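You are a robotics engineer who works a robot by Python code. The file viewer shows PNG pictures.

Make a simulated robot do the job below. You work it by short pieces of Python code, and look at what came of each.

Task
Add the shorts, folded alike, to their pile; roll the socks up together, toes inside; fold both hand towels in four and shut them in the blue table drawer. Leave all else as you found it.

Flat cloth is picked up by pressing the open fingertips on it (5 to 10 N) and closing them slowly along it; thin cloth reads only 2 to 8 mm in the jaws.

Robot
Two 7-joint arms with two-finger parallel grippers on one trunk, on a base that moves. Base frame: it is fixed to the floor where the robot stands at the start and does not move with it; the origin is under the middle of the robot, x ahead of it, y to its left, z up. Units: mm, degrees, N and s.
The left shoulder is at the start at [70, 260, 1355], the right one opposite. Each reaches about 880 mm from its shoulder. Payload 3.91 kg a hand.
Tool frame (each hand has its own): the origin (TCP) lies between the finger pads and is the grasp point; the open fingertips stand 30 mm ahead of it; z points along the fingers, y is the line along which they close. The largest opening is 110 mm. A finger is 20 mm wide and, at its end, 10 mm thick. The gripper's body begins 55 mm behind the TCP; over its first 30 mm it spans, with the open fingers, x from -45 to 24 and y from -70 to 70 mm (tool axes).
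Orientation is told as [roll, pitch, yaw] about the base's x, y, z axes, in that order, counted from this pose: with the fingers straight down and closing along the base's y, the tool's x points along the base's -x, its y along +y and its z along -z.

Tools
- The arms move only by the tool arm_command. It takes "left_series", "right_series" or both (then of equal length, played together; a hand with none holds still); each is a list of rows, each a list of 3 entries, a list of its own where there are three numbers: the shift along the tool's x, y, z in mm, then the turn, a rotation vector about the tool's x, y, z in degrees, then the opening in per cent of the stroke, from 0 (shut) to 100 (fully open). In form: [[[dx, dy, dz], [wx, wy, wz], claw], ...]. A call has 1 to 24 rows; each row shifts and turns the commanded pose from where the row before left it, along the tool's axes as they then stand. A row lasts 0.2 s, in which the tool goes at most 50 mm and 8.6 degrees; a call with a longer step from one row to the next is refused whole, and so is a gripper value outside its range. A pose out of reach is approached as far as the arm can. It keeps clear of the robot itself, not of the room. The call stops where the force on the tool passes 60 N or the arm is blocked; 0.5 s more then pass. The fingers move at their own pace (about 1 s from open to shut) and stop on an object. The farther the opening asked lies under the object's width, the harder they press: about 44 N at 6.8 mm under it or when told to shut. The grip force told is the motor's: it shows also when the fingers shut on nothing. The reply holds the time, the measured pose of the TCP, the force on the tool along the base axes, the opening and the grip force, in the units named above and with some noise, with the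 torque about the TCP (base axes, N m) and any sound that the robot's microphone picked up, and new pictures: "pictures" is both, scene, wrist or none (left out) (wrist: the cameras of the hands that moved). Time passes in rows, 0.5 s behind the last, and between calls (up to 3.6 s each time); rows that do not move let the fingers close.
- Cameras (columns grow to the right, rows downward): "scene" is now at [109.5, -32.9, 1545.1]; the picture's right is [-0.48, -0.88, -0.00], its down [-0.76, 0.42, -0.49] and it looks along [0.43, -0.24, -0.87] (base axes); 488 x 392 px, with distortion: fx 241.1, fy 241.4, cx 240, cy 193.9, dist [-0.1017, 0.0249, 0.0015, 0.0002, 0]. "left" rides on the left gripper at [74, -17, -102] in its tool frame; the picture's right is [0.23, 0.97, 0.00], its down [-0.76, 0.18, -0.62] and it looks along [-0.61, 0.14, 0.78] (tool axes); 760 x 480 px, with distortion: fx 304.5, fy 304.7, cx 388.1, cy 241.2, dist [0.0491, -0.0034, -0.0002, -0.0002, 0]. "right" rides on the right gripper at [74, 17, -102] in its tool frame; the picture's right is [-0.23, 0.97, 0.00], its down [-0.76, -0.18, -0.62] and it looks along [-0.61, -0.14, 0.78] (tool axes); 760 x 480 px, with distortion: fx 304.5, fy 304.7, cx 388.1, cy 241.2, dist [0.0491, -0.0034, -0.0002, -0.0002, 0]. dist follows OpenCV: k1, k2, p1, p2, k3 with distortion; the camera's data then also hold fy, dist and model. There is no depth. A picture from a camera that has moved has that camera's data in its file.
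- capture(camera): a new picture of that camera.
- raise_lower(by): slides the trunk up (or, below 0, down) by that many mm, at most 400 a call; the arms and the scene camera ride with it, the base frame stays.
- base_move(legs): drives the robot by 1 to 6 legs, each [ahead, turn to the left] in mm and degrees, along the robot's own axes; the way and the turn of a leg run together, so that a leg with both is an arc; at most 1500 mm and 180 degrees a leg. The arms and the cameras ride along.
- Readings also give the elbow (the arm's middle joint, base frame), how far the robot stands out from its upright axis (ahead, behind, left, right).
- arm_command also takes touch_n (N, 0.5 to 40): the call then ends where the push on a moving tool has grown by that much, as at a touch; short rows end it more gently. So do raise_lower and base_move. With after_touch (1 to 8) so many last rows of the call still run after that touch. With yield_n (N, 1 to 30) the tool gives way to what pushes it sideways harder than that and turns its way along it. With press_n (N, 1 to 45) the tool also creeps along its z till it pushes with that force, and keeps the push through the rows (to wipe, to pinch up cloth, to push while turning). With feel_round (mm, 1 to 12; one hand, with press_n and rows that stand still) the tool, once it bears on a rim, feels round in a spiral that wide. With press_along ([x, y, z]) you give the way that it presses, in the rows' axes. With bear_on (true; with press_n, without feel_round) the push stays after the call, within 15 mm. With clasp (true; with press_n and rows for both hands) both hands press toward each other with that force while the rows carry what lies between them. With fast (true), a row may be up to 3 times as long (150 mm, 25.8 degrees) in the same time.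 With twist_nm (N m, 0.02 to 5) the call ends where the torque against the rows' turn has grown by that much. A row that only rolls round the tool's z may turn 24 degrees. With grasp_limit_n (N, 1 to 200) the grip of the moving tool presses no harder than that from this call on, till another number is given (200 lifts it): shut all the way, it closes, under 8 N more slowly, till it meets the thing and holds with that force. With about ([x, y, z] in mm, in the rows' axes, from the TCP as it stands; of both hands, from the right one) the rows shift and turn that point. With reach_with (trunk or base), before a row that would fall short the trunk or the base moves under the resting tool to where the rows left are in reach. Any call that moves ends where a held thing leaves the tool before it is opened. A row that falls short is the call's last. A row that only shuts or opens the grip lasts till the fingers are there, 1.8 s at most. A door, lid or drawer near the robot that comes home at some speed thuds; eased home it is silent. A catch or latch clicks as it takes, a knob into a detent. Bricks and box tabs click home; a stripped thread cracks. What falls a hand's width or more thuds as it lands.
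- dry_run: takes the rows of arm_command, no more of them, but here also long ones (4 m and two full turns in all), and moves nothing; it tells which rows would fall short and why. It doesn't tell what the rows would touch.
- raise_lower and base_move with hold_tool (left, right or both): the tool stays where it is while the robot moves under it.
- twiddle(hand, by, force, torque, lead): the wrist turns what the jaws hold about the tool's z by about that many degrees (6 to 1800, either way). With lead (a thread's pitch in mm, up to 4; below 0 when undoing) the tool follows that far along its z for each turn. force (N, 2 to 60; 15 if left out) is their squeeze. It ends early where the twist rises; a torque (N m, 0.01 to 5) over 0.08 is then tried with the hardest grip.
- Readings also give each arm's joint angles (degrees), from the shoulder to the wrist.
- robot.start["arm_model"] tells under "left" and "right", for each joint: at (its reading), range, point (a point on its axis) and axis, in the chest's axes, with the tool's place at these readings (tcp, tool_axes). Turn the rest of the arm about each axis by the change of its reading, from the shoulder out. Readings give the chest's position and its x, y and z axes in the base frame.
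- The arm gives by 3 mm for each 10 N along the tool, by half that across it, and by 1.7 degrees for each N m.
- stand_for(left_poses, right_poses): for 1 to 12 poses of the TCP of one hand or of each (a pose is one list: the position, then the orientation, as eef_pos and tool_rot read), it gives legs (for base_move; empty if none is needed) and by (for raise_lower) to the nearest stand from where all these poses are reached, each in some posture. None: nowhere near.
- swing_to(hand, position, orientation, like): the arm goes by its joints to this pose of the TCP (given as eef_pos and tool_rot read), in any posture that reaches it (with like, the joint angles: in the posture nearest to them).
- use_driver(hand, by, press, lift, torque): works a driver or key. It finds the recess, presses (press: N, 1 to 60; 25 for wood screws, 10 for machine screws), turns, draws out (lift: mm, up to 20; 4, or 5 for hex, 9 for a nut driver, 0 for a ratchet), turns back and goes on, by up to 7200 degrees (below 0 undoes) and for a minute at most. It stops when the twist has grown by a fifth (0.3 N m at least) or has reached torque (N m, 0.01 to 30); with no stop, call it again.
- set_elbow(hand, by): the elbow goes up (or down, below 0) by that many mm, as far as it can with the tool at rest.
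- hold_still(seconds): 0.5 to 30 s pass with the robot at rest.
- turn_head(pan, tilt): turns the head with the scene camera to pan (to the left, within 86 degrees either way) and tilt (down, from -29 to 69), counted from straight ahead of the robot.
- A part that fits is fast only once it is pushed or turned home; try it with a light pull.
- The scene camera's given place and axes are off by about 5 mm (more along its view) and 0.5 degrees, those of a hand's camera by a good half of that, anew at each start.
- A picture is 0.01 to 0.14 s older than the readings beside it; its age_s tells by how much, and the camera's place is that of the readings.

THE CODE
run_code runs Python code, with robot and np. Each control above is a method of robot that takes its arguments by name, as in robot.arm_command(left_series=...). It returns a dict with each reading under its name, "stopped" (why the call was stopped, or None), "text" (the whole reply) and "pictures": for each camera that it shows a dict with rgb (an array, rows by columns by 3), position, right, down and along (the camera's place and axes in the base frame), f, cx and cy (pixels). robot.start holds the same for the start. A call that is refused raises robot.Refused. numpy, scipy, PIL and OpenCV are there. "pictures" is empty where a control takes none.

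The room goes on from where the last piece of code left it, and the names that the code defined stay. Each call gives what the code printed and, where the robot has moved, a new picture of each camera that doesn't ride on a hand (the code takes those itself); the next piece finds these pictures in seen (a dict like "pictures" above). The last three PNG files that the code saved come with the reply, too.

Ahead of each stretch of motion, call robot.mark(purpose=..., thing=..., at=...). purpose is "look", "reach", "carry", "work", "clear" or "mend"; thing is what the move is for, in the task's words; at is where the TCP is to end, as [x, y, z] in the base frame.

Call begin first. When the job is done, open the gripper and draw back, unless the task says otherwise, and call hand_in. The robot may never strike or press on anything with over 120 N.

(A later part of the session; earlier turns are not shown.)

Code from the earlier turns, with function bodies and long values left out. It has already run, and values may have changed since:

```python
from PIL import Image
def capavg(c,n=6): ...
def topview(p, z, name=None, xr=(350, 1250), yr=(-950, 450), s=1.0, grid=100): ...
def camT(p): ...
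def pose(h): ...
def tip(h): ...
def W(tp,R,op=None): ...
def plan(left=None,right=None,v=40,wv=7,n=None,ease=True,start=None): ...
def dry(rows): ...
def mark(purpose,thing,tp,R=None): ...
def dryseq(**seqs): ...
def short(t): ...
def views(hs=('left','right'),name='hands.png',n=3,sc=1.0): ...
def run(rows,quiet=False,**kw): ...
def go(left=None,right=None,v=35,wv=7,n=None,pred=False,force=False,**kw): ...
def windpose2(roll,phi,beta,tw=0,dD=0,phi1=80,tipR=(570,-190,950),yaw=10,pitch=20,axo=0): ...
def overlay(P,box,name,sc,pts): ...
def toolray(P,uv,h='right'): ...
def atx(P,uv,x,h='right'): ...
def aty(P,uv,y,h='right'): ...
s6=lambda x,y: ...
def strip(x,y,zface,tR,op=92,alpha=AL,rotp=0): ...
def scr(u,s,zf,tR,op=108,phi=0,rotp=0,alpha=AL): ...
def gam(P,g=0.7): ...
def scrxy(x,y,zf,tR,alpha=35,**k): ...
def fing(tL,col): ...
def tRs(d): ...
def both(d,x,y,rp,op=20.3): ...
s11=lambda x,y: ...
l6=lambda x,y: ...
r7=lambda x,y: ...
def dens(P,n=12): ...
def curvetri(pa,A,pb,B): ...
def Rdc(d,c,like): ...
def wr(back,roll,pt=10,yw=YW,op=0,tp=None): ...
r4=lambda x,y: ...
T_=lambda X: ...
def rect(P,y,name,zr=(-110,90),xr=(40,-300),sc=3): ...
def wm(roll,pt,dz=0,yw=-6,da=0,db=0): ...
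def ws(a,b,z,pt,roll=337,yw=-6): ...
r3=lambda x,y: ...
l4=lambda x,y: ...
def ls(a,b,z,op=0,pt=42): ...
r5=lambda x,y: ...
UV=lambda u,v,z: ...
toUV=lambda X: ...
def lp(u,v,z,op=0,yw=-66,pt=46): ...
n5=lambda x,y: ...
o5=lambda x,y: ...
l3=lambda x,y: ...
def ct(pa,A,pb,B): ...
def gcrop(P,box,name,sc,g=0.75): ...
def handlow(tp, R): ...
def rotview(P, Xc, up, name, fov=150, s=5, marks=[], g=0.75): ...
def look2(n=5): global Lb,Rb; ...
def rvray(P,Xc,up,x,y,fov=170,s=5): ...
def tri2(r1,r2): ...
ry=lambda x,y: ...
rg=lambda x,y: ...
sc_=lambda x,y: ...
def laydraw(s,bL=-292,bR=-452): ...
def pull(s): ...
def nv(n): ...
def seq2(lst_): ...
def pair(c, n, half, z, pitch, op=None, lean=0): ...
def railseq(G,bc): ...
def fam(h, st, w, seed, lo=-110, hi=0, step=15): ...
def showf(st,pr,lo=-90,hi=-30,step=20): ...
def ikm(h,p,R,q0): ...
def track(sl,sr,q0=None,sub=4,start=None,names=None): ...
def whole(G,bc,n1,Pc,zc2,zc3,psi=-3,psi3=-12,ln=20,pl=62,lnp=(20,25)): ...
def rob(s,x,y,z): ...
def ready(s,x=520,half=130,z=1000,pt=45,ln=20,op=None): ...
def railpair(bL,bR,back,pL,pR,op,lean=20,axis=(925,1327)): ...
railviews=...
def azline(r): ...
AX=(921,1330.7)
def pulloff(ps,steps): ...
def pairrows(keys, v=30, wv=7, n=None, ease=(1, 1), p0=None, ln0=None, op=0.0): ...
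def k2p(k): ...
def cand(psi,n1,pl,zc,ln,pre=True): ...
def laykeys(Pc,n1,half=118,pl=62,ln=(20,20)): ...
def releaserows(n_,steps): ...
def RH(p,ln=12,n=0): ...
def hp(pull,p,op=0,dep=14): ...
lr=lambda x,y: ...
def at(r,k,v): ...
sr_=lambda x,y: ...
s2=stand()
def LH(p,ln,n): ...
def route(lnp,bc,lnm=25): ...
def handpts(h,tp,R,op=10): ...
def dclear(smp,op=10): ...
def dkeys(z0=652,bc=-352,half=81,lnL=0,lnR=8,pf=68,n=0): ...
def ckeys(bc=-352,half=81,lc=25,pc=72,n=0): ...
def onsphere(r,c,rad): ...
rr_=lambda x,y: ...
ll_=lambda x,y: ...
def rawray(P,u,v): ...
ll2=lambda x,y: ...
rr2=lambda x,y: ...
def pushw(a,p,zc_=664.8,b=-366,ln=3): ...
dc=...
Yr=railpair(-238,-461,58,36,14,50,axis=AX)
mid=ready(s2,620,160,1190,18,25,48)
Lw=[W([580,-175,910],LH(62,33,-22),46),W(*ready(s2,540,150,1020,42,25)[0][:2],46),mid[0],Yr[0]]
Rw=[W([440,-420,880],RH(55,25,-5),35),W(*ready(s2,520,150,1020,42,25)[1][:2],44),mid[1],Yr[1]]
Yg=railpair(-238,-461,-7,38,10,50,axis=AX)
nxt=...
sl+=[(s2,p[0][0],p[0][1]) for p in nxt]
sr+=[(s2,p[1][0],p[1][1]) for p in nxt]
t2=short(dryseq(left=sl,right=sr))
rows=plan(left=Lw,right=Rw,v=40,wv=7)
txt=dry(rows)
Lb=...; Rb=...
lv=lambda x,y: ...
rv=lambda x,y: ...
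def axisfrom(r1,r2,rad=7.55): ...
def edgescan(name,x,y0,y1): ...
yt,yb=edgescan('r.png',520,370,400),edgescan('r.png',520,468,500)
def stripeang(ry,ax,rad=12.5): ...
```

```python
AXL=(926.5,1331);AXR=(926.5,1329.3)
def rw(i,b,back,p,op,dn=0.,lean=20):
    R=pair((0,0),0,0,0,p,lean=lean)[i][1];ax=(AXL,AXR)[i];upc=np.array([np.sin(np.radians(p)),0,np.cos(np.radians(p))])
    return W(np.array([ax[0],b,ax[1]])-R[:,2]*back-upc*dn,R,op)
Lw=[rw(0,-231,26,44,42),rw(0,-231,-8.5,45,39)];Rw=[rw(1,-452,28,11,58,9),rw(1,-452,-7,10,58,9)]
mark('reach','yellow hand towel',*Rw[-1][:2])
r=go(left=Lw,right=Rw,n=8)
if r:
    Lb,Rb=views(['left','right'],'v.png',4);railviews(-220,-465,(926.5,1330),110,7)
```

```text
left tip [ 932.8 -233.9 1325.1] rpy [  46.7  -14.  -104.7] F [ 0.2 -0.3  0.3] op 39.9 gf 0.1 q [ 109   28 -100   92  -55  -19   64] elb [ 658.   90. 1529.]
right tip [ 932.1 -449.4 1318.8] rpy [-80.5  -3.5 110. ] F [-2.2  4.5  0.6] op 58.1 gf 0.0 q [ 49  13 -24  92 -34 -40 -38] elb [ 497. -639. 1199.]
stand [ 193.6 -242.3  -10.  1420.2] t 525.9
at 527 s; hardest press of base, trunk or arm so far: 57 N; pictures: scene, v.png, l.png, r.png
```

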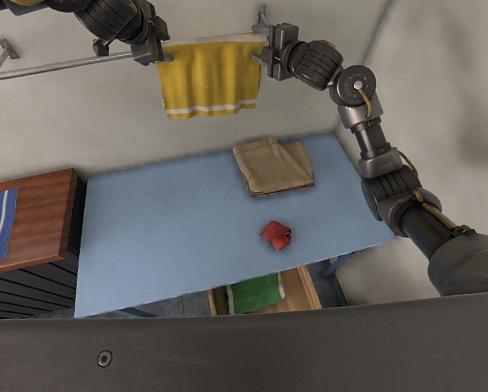

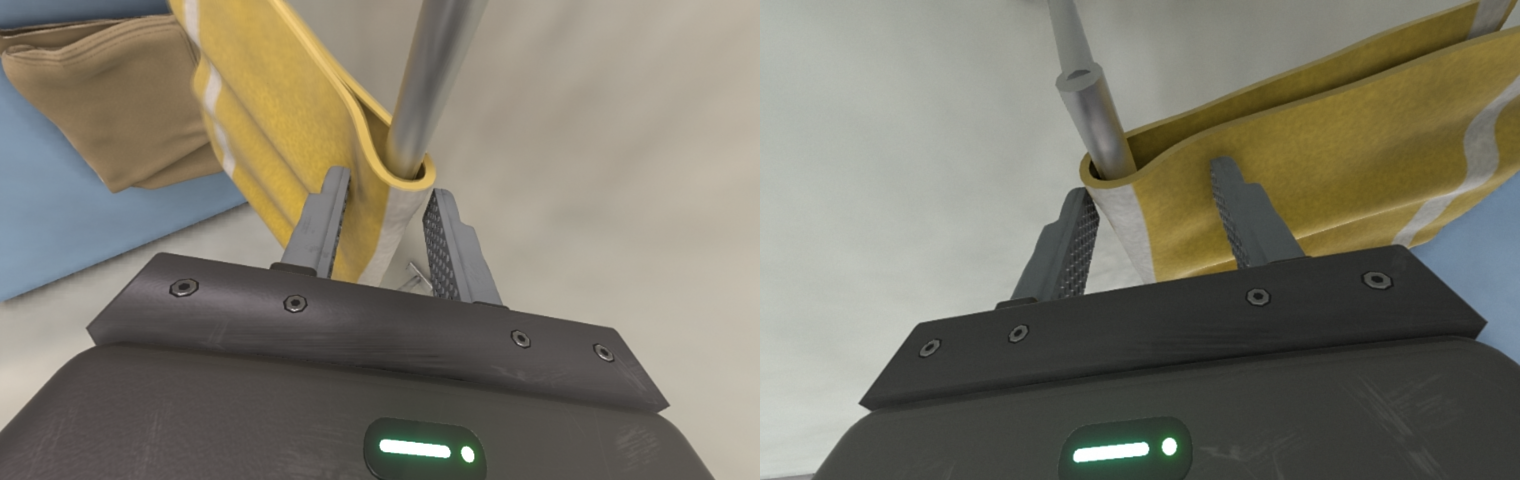

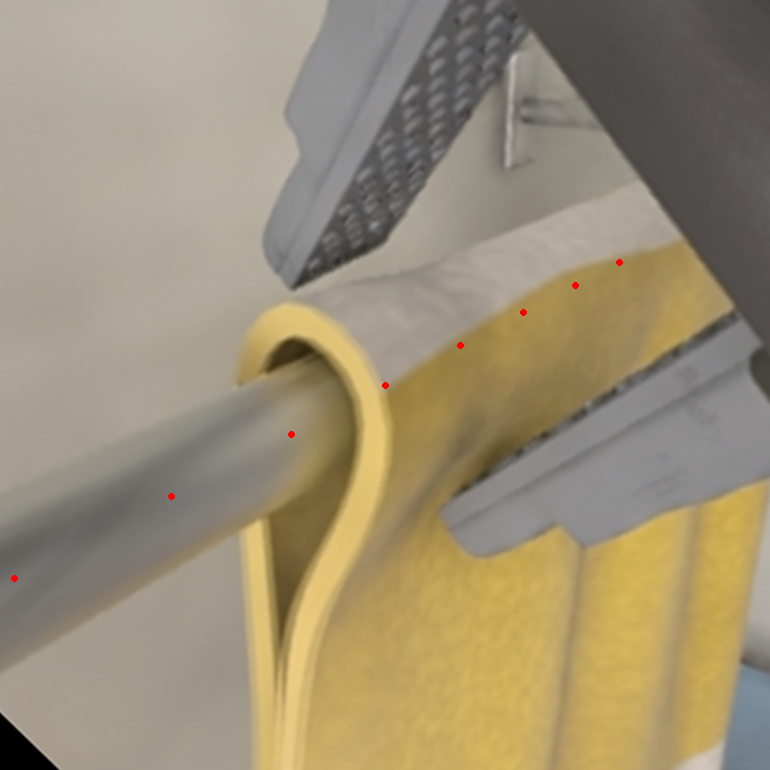

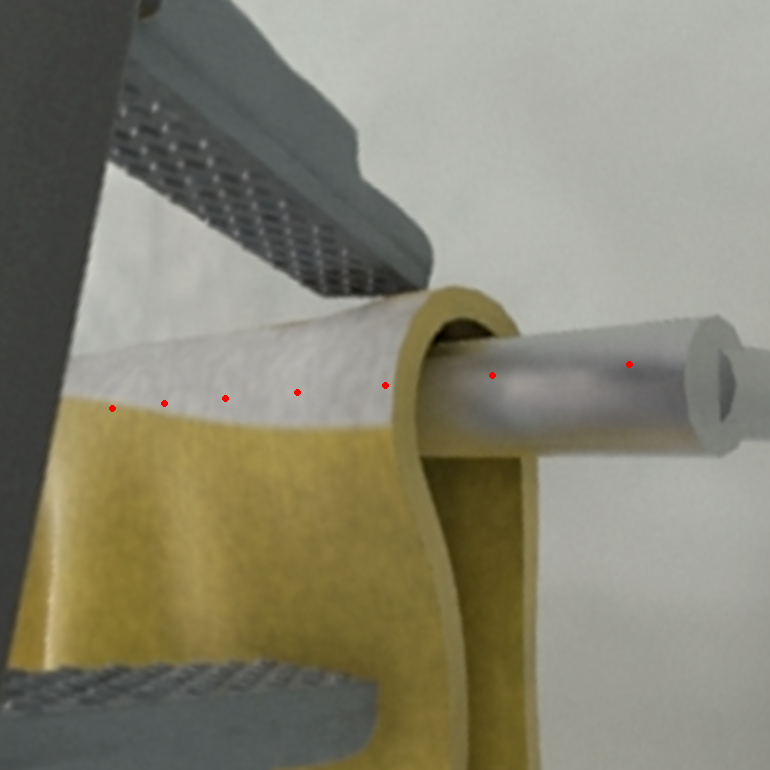

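```python
lv=lambda x,y:rvray(Lb,[926.5,-220,1330],[0,0,1],x,y,110,7);rv=lambda x,y:rvray(Rb,[926.5,-465,1330],[0,0,1],x,y,110,7)
for x,a_,b_ in[(100,(420,470),(585,640)),(180,(385,430),(540,590))]:
    yt,yb=edgescan('l.png',x,*a_),edgescan('l.png',x,*b_);print(yt,yb,axisfrom(lv(x,yt),lv(x,yb)))
for x in(600,660):
    yt,yb=edgescan('r.png',x,305,345),edgescan('r.png',x,440,475);print(yt,yb,axisfrom(rv(x,yt),rv(x,yb)))
print(Lb['position'],Rb['position'],Rb.get('age_s'),tip('right'))
Lb,Rb=views(['left','right'],'v.png',4);railviews(-220,-465,(926.5,1330),110,7)
yt,yb=edgescan('r.png',600,305,345),edgescan('r.png',600,440,475);print(yt,yb,axisfrom(rv(600,yt),rv(600,yb)))
```

```text
444.5 612.5 (array([ 924.4, 1332.4]), np.float64(-34.9))
414.5 564.5 (array([ 927. , 1330.2]), np.float64(-35.1))
326.5 454.5 (array([ 928.9, 1327.4]), np.float64(5.1))
319.5 455.5 (array([ 928. , 1327.3]), np.float64(5.0))
[ 850.48297103 -118.29051517 1384.        ] [ 831.83687119 -564.32720981 1318.8       ] 0.021 [ 932.09179049 -449.35872135 1318.75780724]
327.5 454.5 (array([ 929.7, 1327.4]), np.float64(5.0))
at 527 s; hardest press of base, trunk or arm so far: 57 N; pictures: v.png, l.png, r.png
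```

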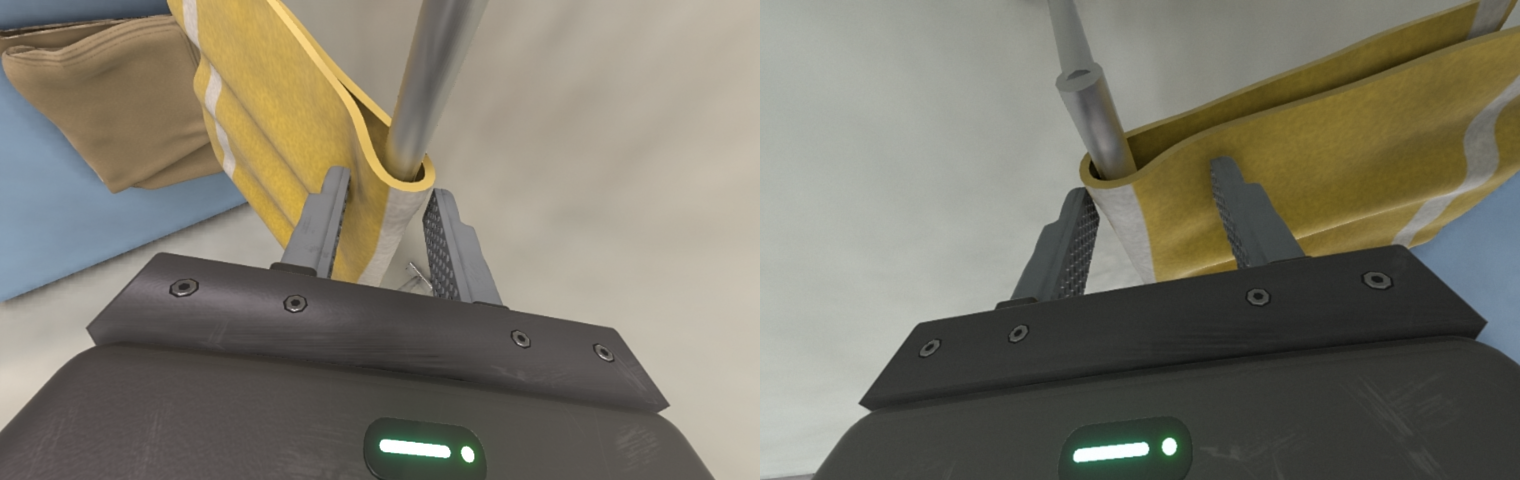

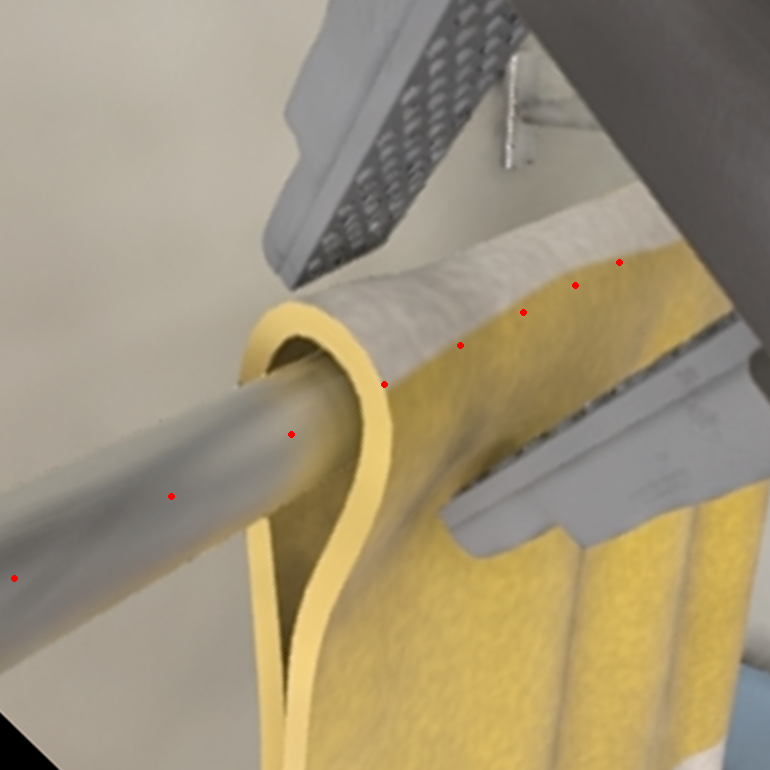

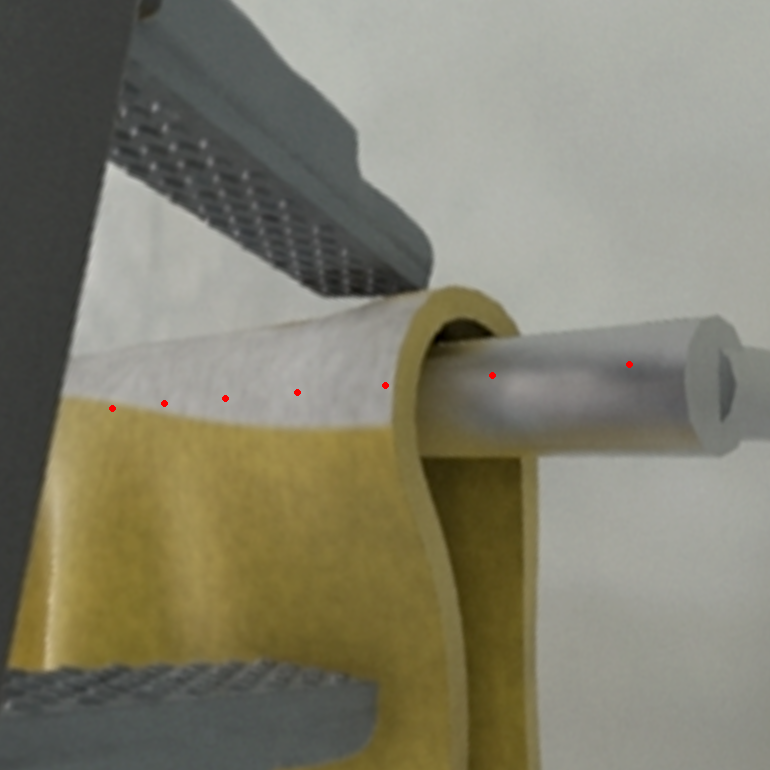

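```python
rows=pulloff((45,12),[2.5,2.5,2,2,1.5,1.5,1.5,1.5,1.5,1.5,2,2])
R=pose('right')[1];d=(R.T@np.array([1.5,0,4.8])).tolist()
rows['right']=[[d,[0,0,0],44/1.1],[d,[0,0,0],30/1.1]]+rows['right']
rows['left']=[[[0,0,0],[0,0,0],39/1.1],[[0,0,0],[0,0,0],30/1.1]]+rows['left']
mark('work','yellow hand towel',tip('right')+[-19,0,14],pose('right')[1])
r=run(rows,grasp_limit_n=10)
Lb,Rb=views(['left','right'],'v.png',3);railviews(-220,-465,(912,1337),110,7)
```

```text
left tip [ 916.5 -232.9 1342.6] rpy [  47.   -13.9 -104.7] F [ 0.1 -0.5  1. ] op 5.2 gf 30.9 q [ 112   28 -100   96  -58  -18   67] elb [ 653.   94. 1544.]
right tip [ 912.8 -449.3 1333.1] rpy [-80.8  -3.4 110. ] F [-2.3  4.9  1. ] op 5.9 gf 12.4 q [ 49  14 -23  97 -37 -43 -34] elb [ 493. -645. 1199.]
stand [ 193.6 -242.3  -10.  1420.6] t 533.1
at 534 s; hardest press of base, trunk or arm so far: 57 N; pictures: scene, v.png, l.png, r.png
```

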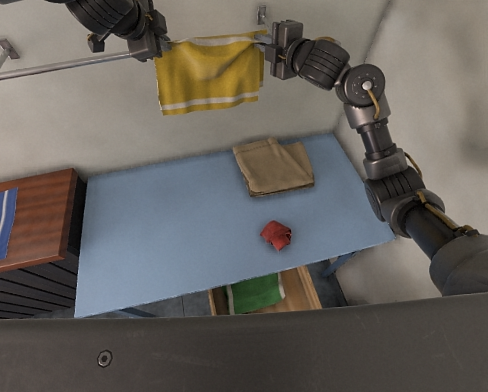

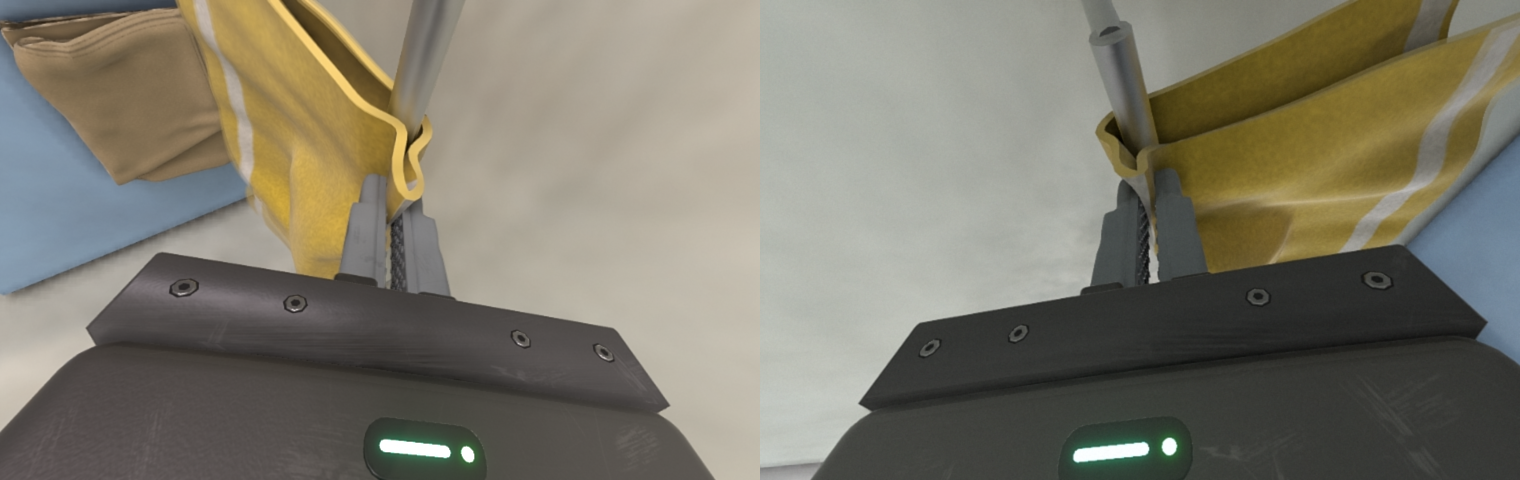

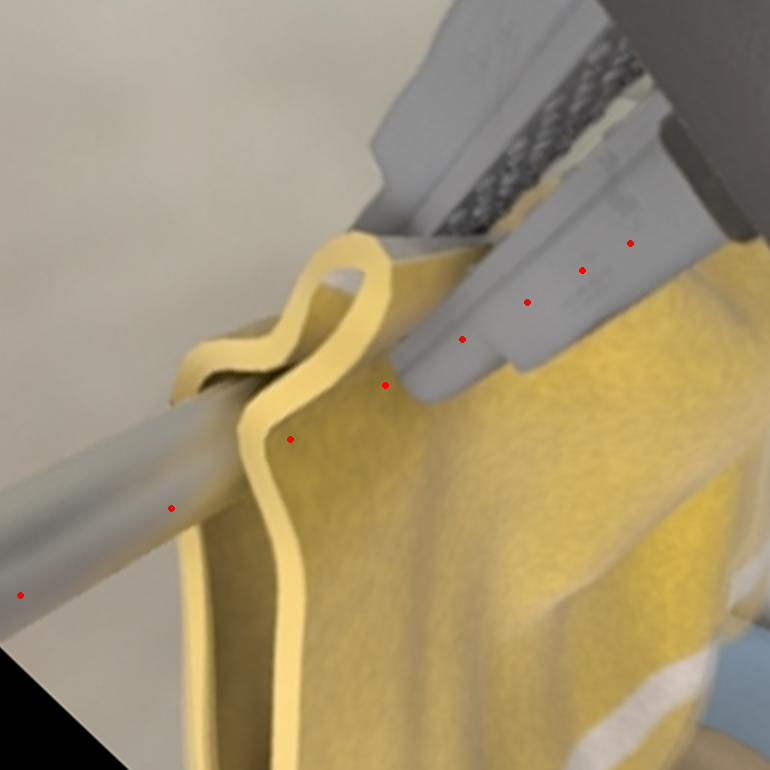

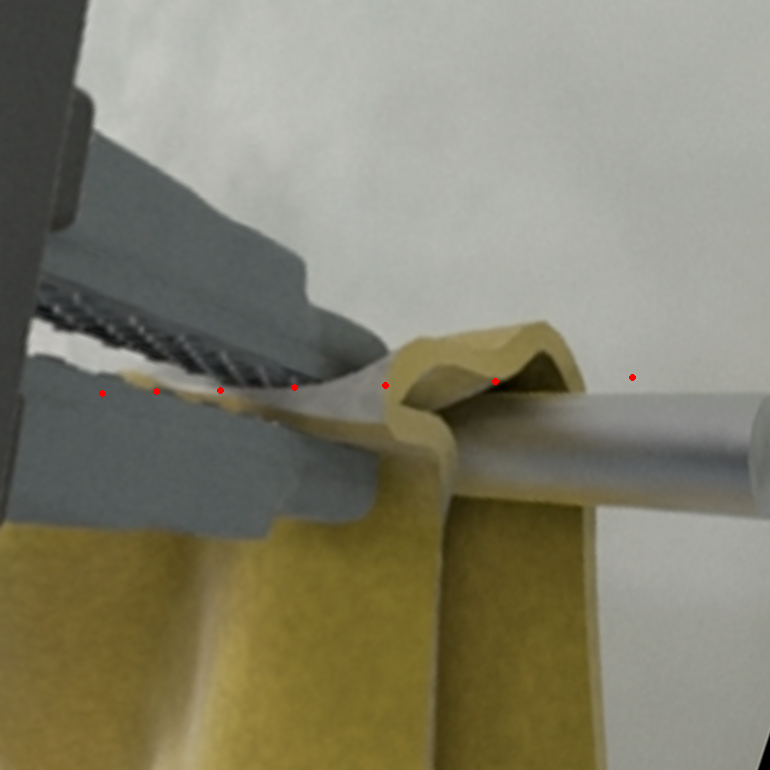

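```python
Pc=np.array([655,-207.]);n1=20
LK=laykeys(Pc,n1,116)
keys=[(888,-341,0,109,1378,24,20,20),(838,-338,-2,111,1448,14,20,20),(768,-330,-5,113,1508,8,20,20),(745,-315,-7,114,1400,20,20,20),(760,-300,-6,114,1240,32,20,20),(*rob(s2,590,45,0)[:2],s2[2]+10,115,1095,46,20,20),LK[0]]
sl,sr=seq2([(s2,k2p(k)) for k in keys+LK[1:]]);t2=short(dryseq(left=sl,right=sr));print(t2)
rows=pairrows(keys,v=34);txt=dry(rows);print(len(rows['left']),txt)
if 'every' in txt and 'every' in t2:
    mark('carry','yellow hand towel',*k2p(LK[0])[1][:2])
    r=run(rows,grasp_limit_n=25)
    S=camT(capavg('scene',3));Lb,Rb=views(['left','right'],'v.png',2);rotview(S,[760,-170,910],[0,0,1],'s.png',420,2,[],0.9)
```

```text
every row is in reach
29 every row is in reach
left tip [ 728.6  -55.2 1004.3] rpy [ 35.4 -16.1 -81.3] F [ 0.5 -0.1 -0.2] op 5.2 gf 23.0 q [  75   50 -115  125  -35  -60   72] elb [ 601.  226. 1341.]
right tip [ 808.6 -274.3 1004.9] rpy [-35.8 -16.6 121.4] F [-2.2  2.8 -0.2] op 5.2 gf 23.4 q [  73    9 -100   74  -34  -11   20] elb [ 565. -606. 1305.]
stand [ 193.6 -242.3  -10.  1419.6] t 541.1
at 542 s; hardest press of base, trunk or arm so far: 57 N; pictures: scene, v.png, s.png
```

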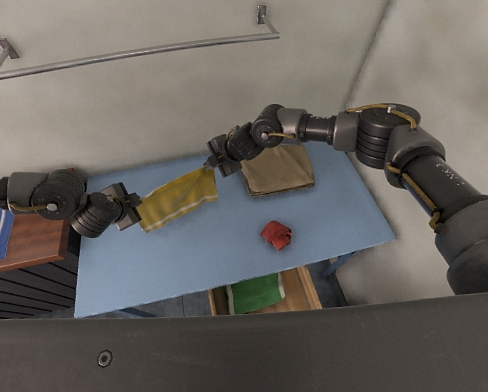

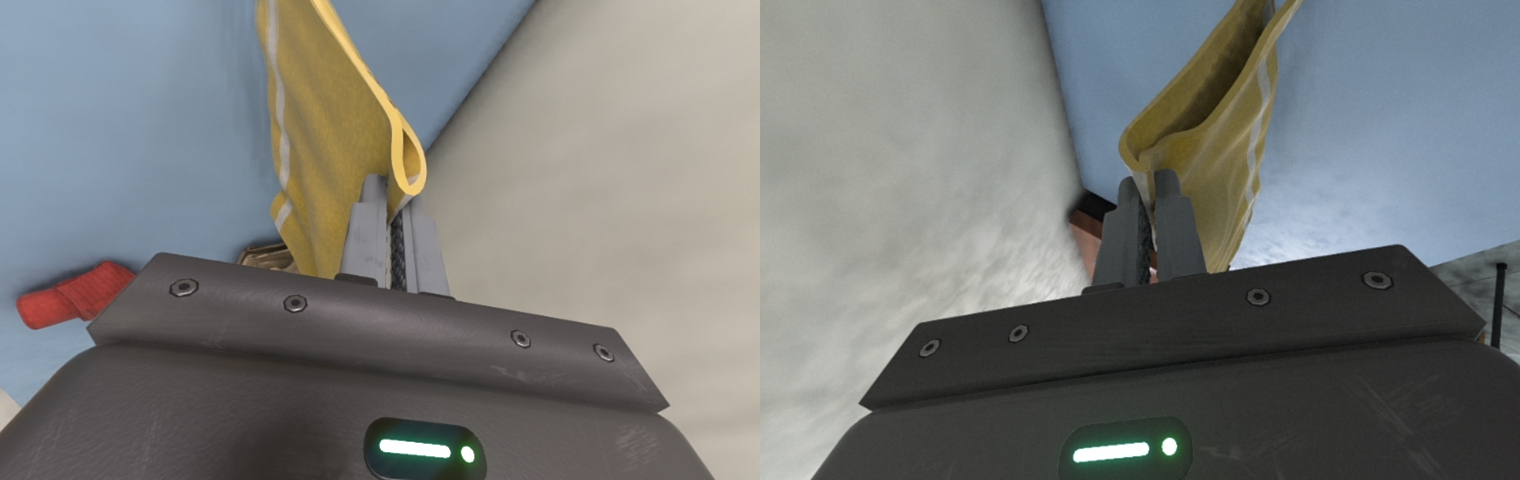

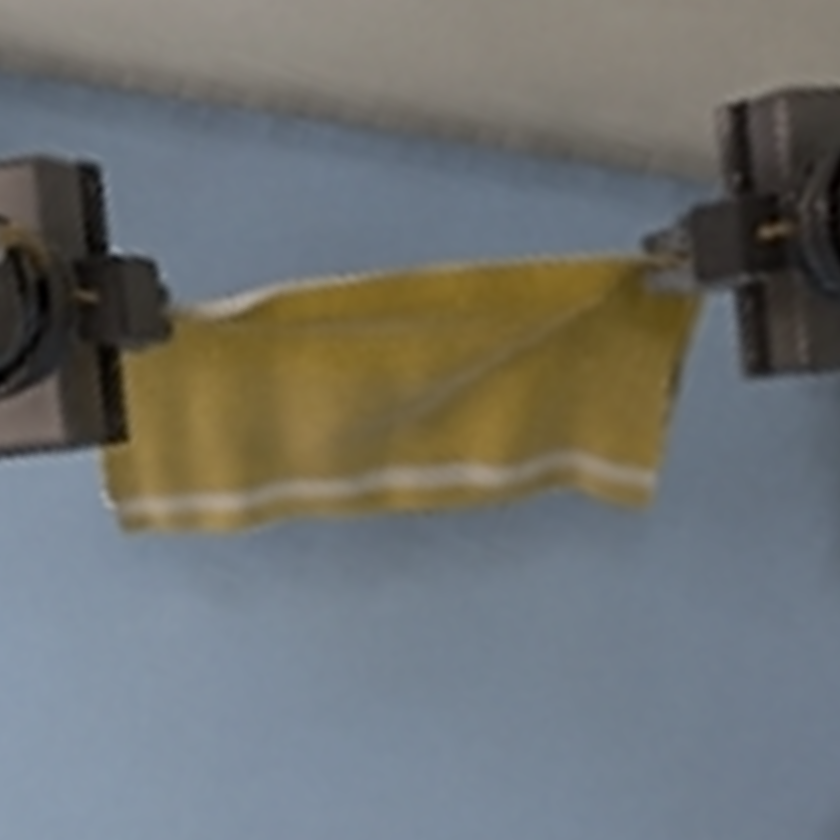

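```python
LK=laykeys(Pc,n1,118);LK[-1]=LK[-1][:4]+(793.5,)+LK[-1][5:]
rows=pairrows(LK[1:],v=24);txt=dry(rows);print(len(rows['left']),txt)
if 'every' in txt:
    mark('work','yellow hand towel',*k2p(LK[-1])[1][:2])
    r=run(rows)
    S=camT(capavg('scene',4));Lb,Rb=views(['left','right'],'v.png',3);topview(S,786,'s.png',(470,830),(-420,0),2.2,50)
```

```text
15 every row is in reach
left tip [ 532.8 -127.9  794.3] rpy [ 29.9 -17.9 -79.9] F [ 0.9 -0.1  1.8] op 5.2 gf 23.8 q [  30   31 -123  103   57  -63    1] elb [ 486.  145. 1118.]
right tip [ 612.1 -349.8  795.3] rpy [-29.3 -17.5 119.8] F [-1.7  2.3  1.5] op 5.2 gf 23.9 q [  50   22 -112   84  -12  -20    5] elb [ 462. -673. 1181.]
stand [ 193.6 -242.3  -10.  1420. ] t 545.7
at 546 s; hardest press of base, trunk or arm so far: 57 N; pictures: scene, v.png, s.png
```

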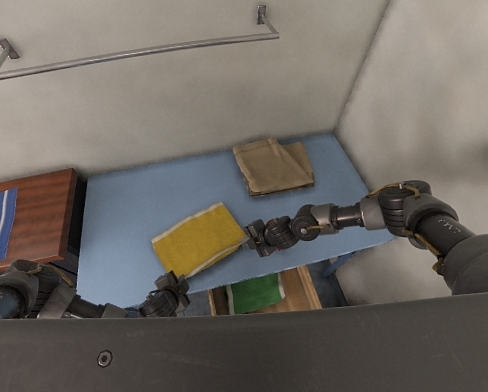

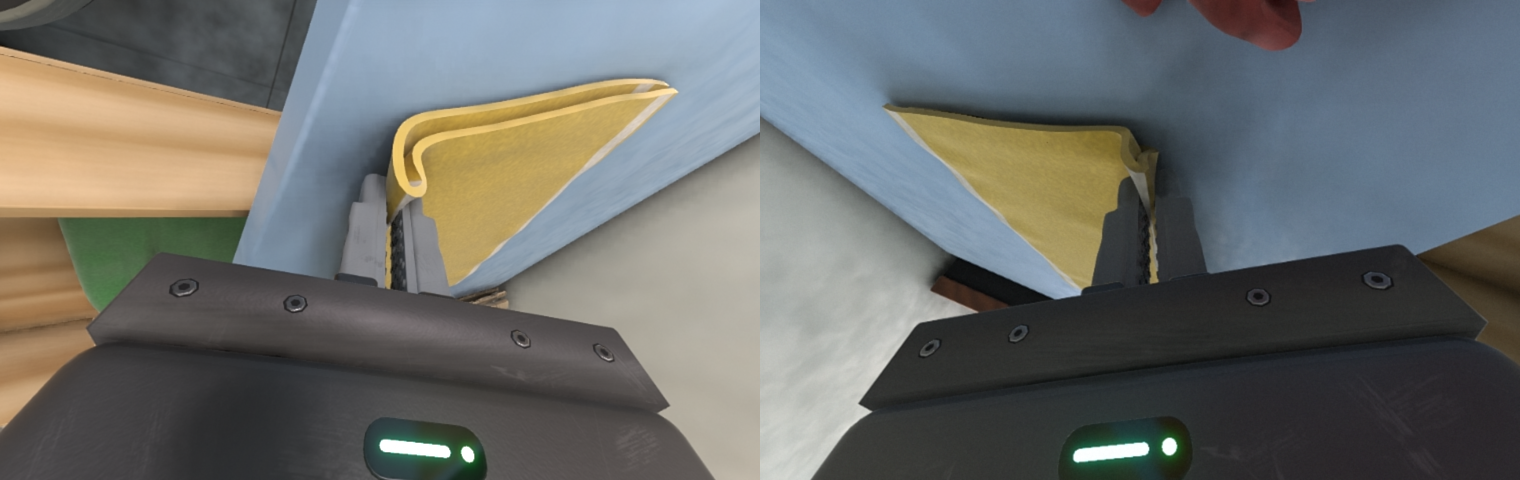

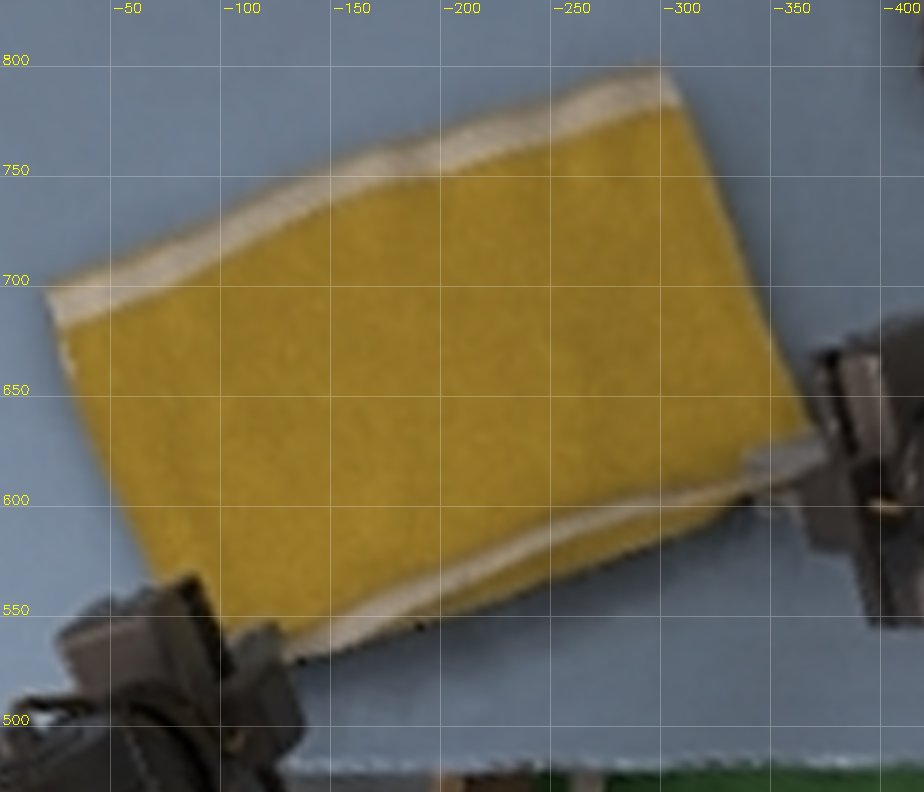

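```python
mark('clear','yellow hand towel',[566,-367,850],pose('right')[1])
rows=releaserows(n1,[(0,1.5,12),(5,3,22),(9,3,32),(12,7,36),(10,16,38),(5,26,44)])
r=run(rows,grasp_limit_n=200)
S=camT(capavg('scene',8));Lb,Rb=views(['left','right'],'v.png',5);topview(S,787,'s.png',(470,830),(-420,0),2.6,20)
rotview(Rb,[690,-340,785],[0,0,1],'r.png',280,3.2,[],0.75);rotview(Lb,[600,-70,785],[0,0,1],'l.png',280,3.2,[],0.8);ST8,LT8,RT8=S,Lb,Rb
```

```text
left tip [ 493.8 -141.8  850.3] rpy [ 29.6 -17.8 -79.9] F [ 0.3 -0.1  0.1] op 43.8 gf 0.0 q [   8   29 -100  116   84  -59  -49] elb [ 378.  147. 1077.]
right tip [ 572.7 -362.6  851.4] rpy [-29.3 -17.5 119.7] F [-1.6  1.7  0.4] op 44.4 gf 0.1 q [  54   29 -112  102  -15  -30    8] elb [ 453. -718. 1206.]
stand [ 193.5 -242.3  -10.  1419.5] t 548.1
at 548 s; hardest press of base, trunk or arm so far: 57 N; pictures: scene, s.png, r.png, l.png
```

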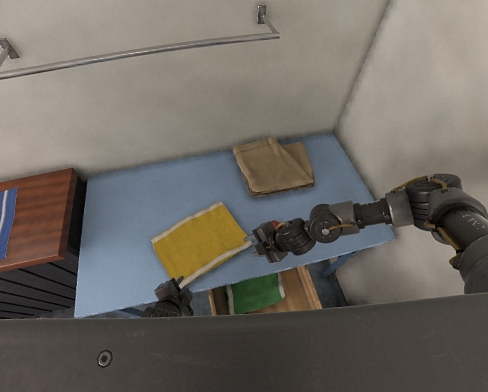

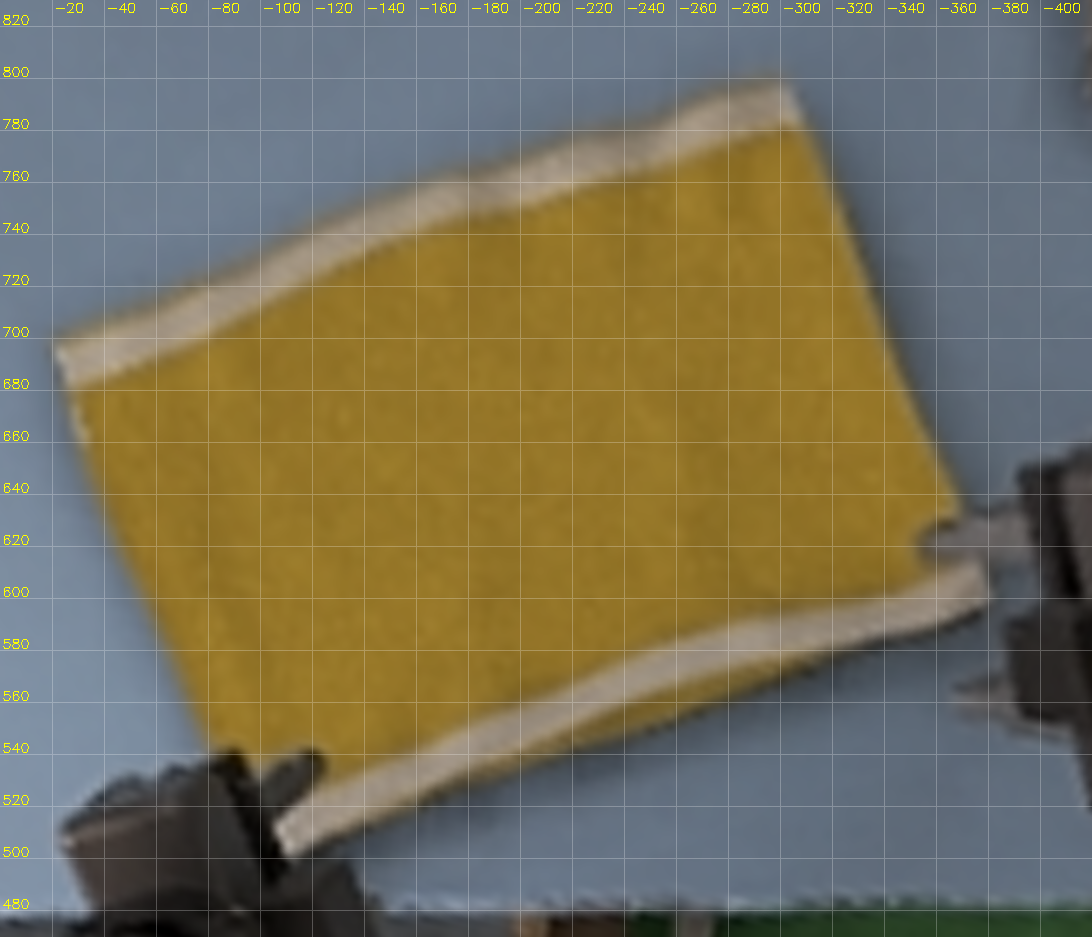

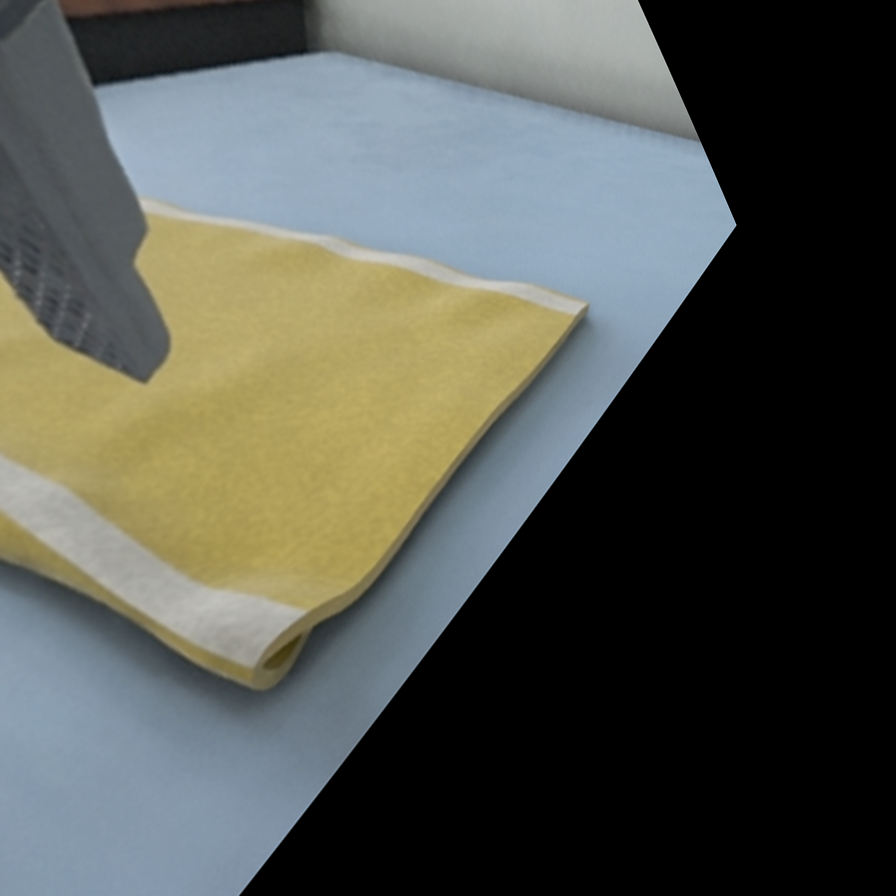

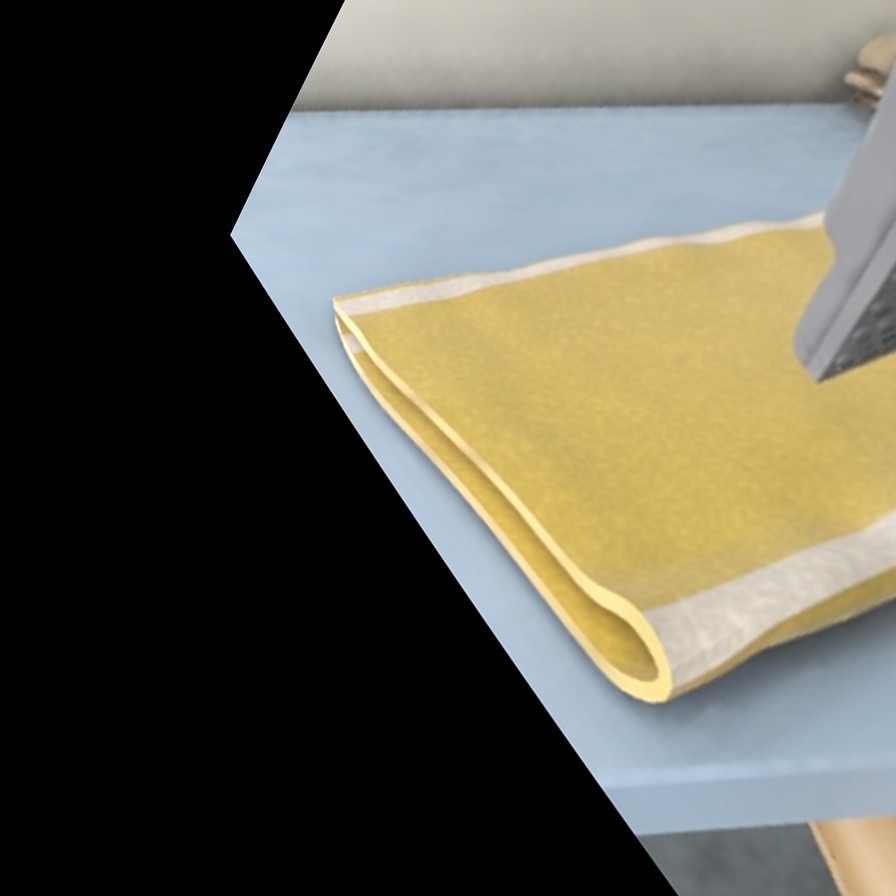

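```python
PF=np.array([717.3,-181.4]);PN=np.array([578.7,-233.4]);Pm=(PF+PN)/2;hf=np.linalg.norm(PF-PN)/2;n2=np.degrees(np.arctan2(*(PF-PN)[::-1]))-90;print(Pm,hf,n2)
hov=pair(Pm,n2,hf,812,89.9,71,lean=(12,16))
Lw=[W([560,-110,872],LH(66,23,0),55),W([650,-115,872],LH(75,22,-32),65),hov[0]]
Rw=[W([580,-335,858],RH(70,24,-5),55),W([582,-275,848],RH(82,23,-40),68),hov[1]]
sl,sr=[(s2,w[0],w[1]) for w in Lw],[(s2,w[0],w[1]) for w in Rw];track(sl,sr,sub=3)
rows=plan(left=Lw,right=Rw,v=32,wv=7);txt=dry(rows);print(len(rows['right']),txt)
if 'every' in txt:
    mark('reach','yellow hand towel',hov[1][0],hov[1][1])
    r=run(rows)
    Lb,Rb=views(['left','right'],'v.png',4)
    topview(Lb,787,'l.png',(560,830),(-340,0),3,20);topview(Rb,789,'r.png',(470,740),(-420,-80),3,20)
```

```text
[ 648.  -207.4] 74.01682241220568 -69.4348947268056
1 (0, [33, 52, -102, 120, 10, -50, 8]) (0, [50, 25, -104, 103, -23, -42, 34]) {}
2 (0, [58, 46, -104, 100, -33, -12, 15]) (0, [38, 12, -86, 94, -43, -59, 72]) {}
3 (0, [67, 9, -120, 53, -51, 12, -9]) (0, [28, 0, -72, 78, -46, -68, 87]) {'table': 31}
16 every row is in reach
left tip [ 717.2 -180.5  811.9] rpy [   0.   -12.  -159.1] F [ 0.4 -0.1  0.4] op 68.9 gf 0.0 q [  65    9 -115   51  -55    9  -13] elb [ 644.  -25. 1248.]
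right tip [ 580.  -233.9  812.7] rpy [ -0.2 -16.1  20.6] F [-1.   1.  -0.1] op 71.4 gf 0.0 q [ 30   0 -75  77 -48 -66  92] elb [ 414. -515. 1097.]
stand [ 193.6 -242.3  -10.  1420.4] t 552.5
at 553 s; hardest press of base, trunk or arm so far: 57 N; pictures: scene, v.png, l.png, r.png
```

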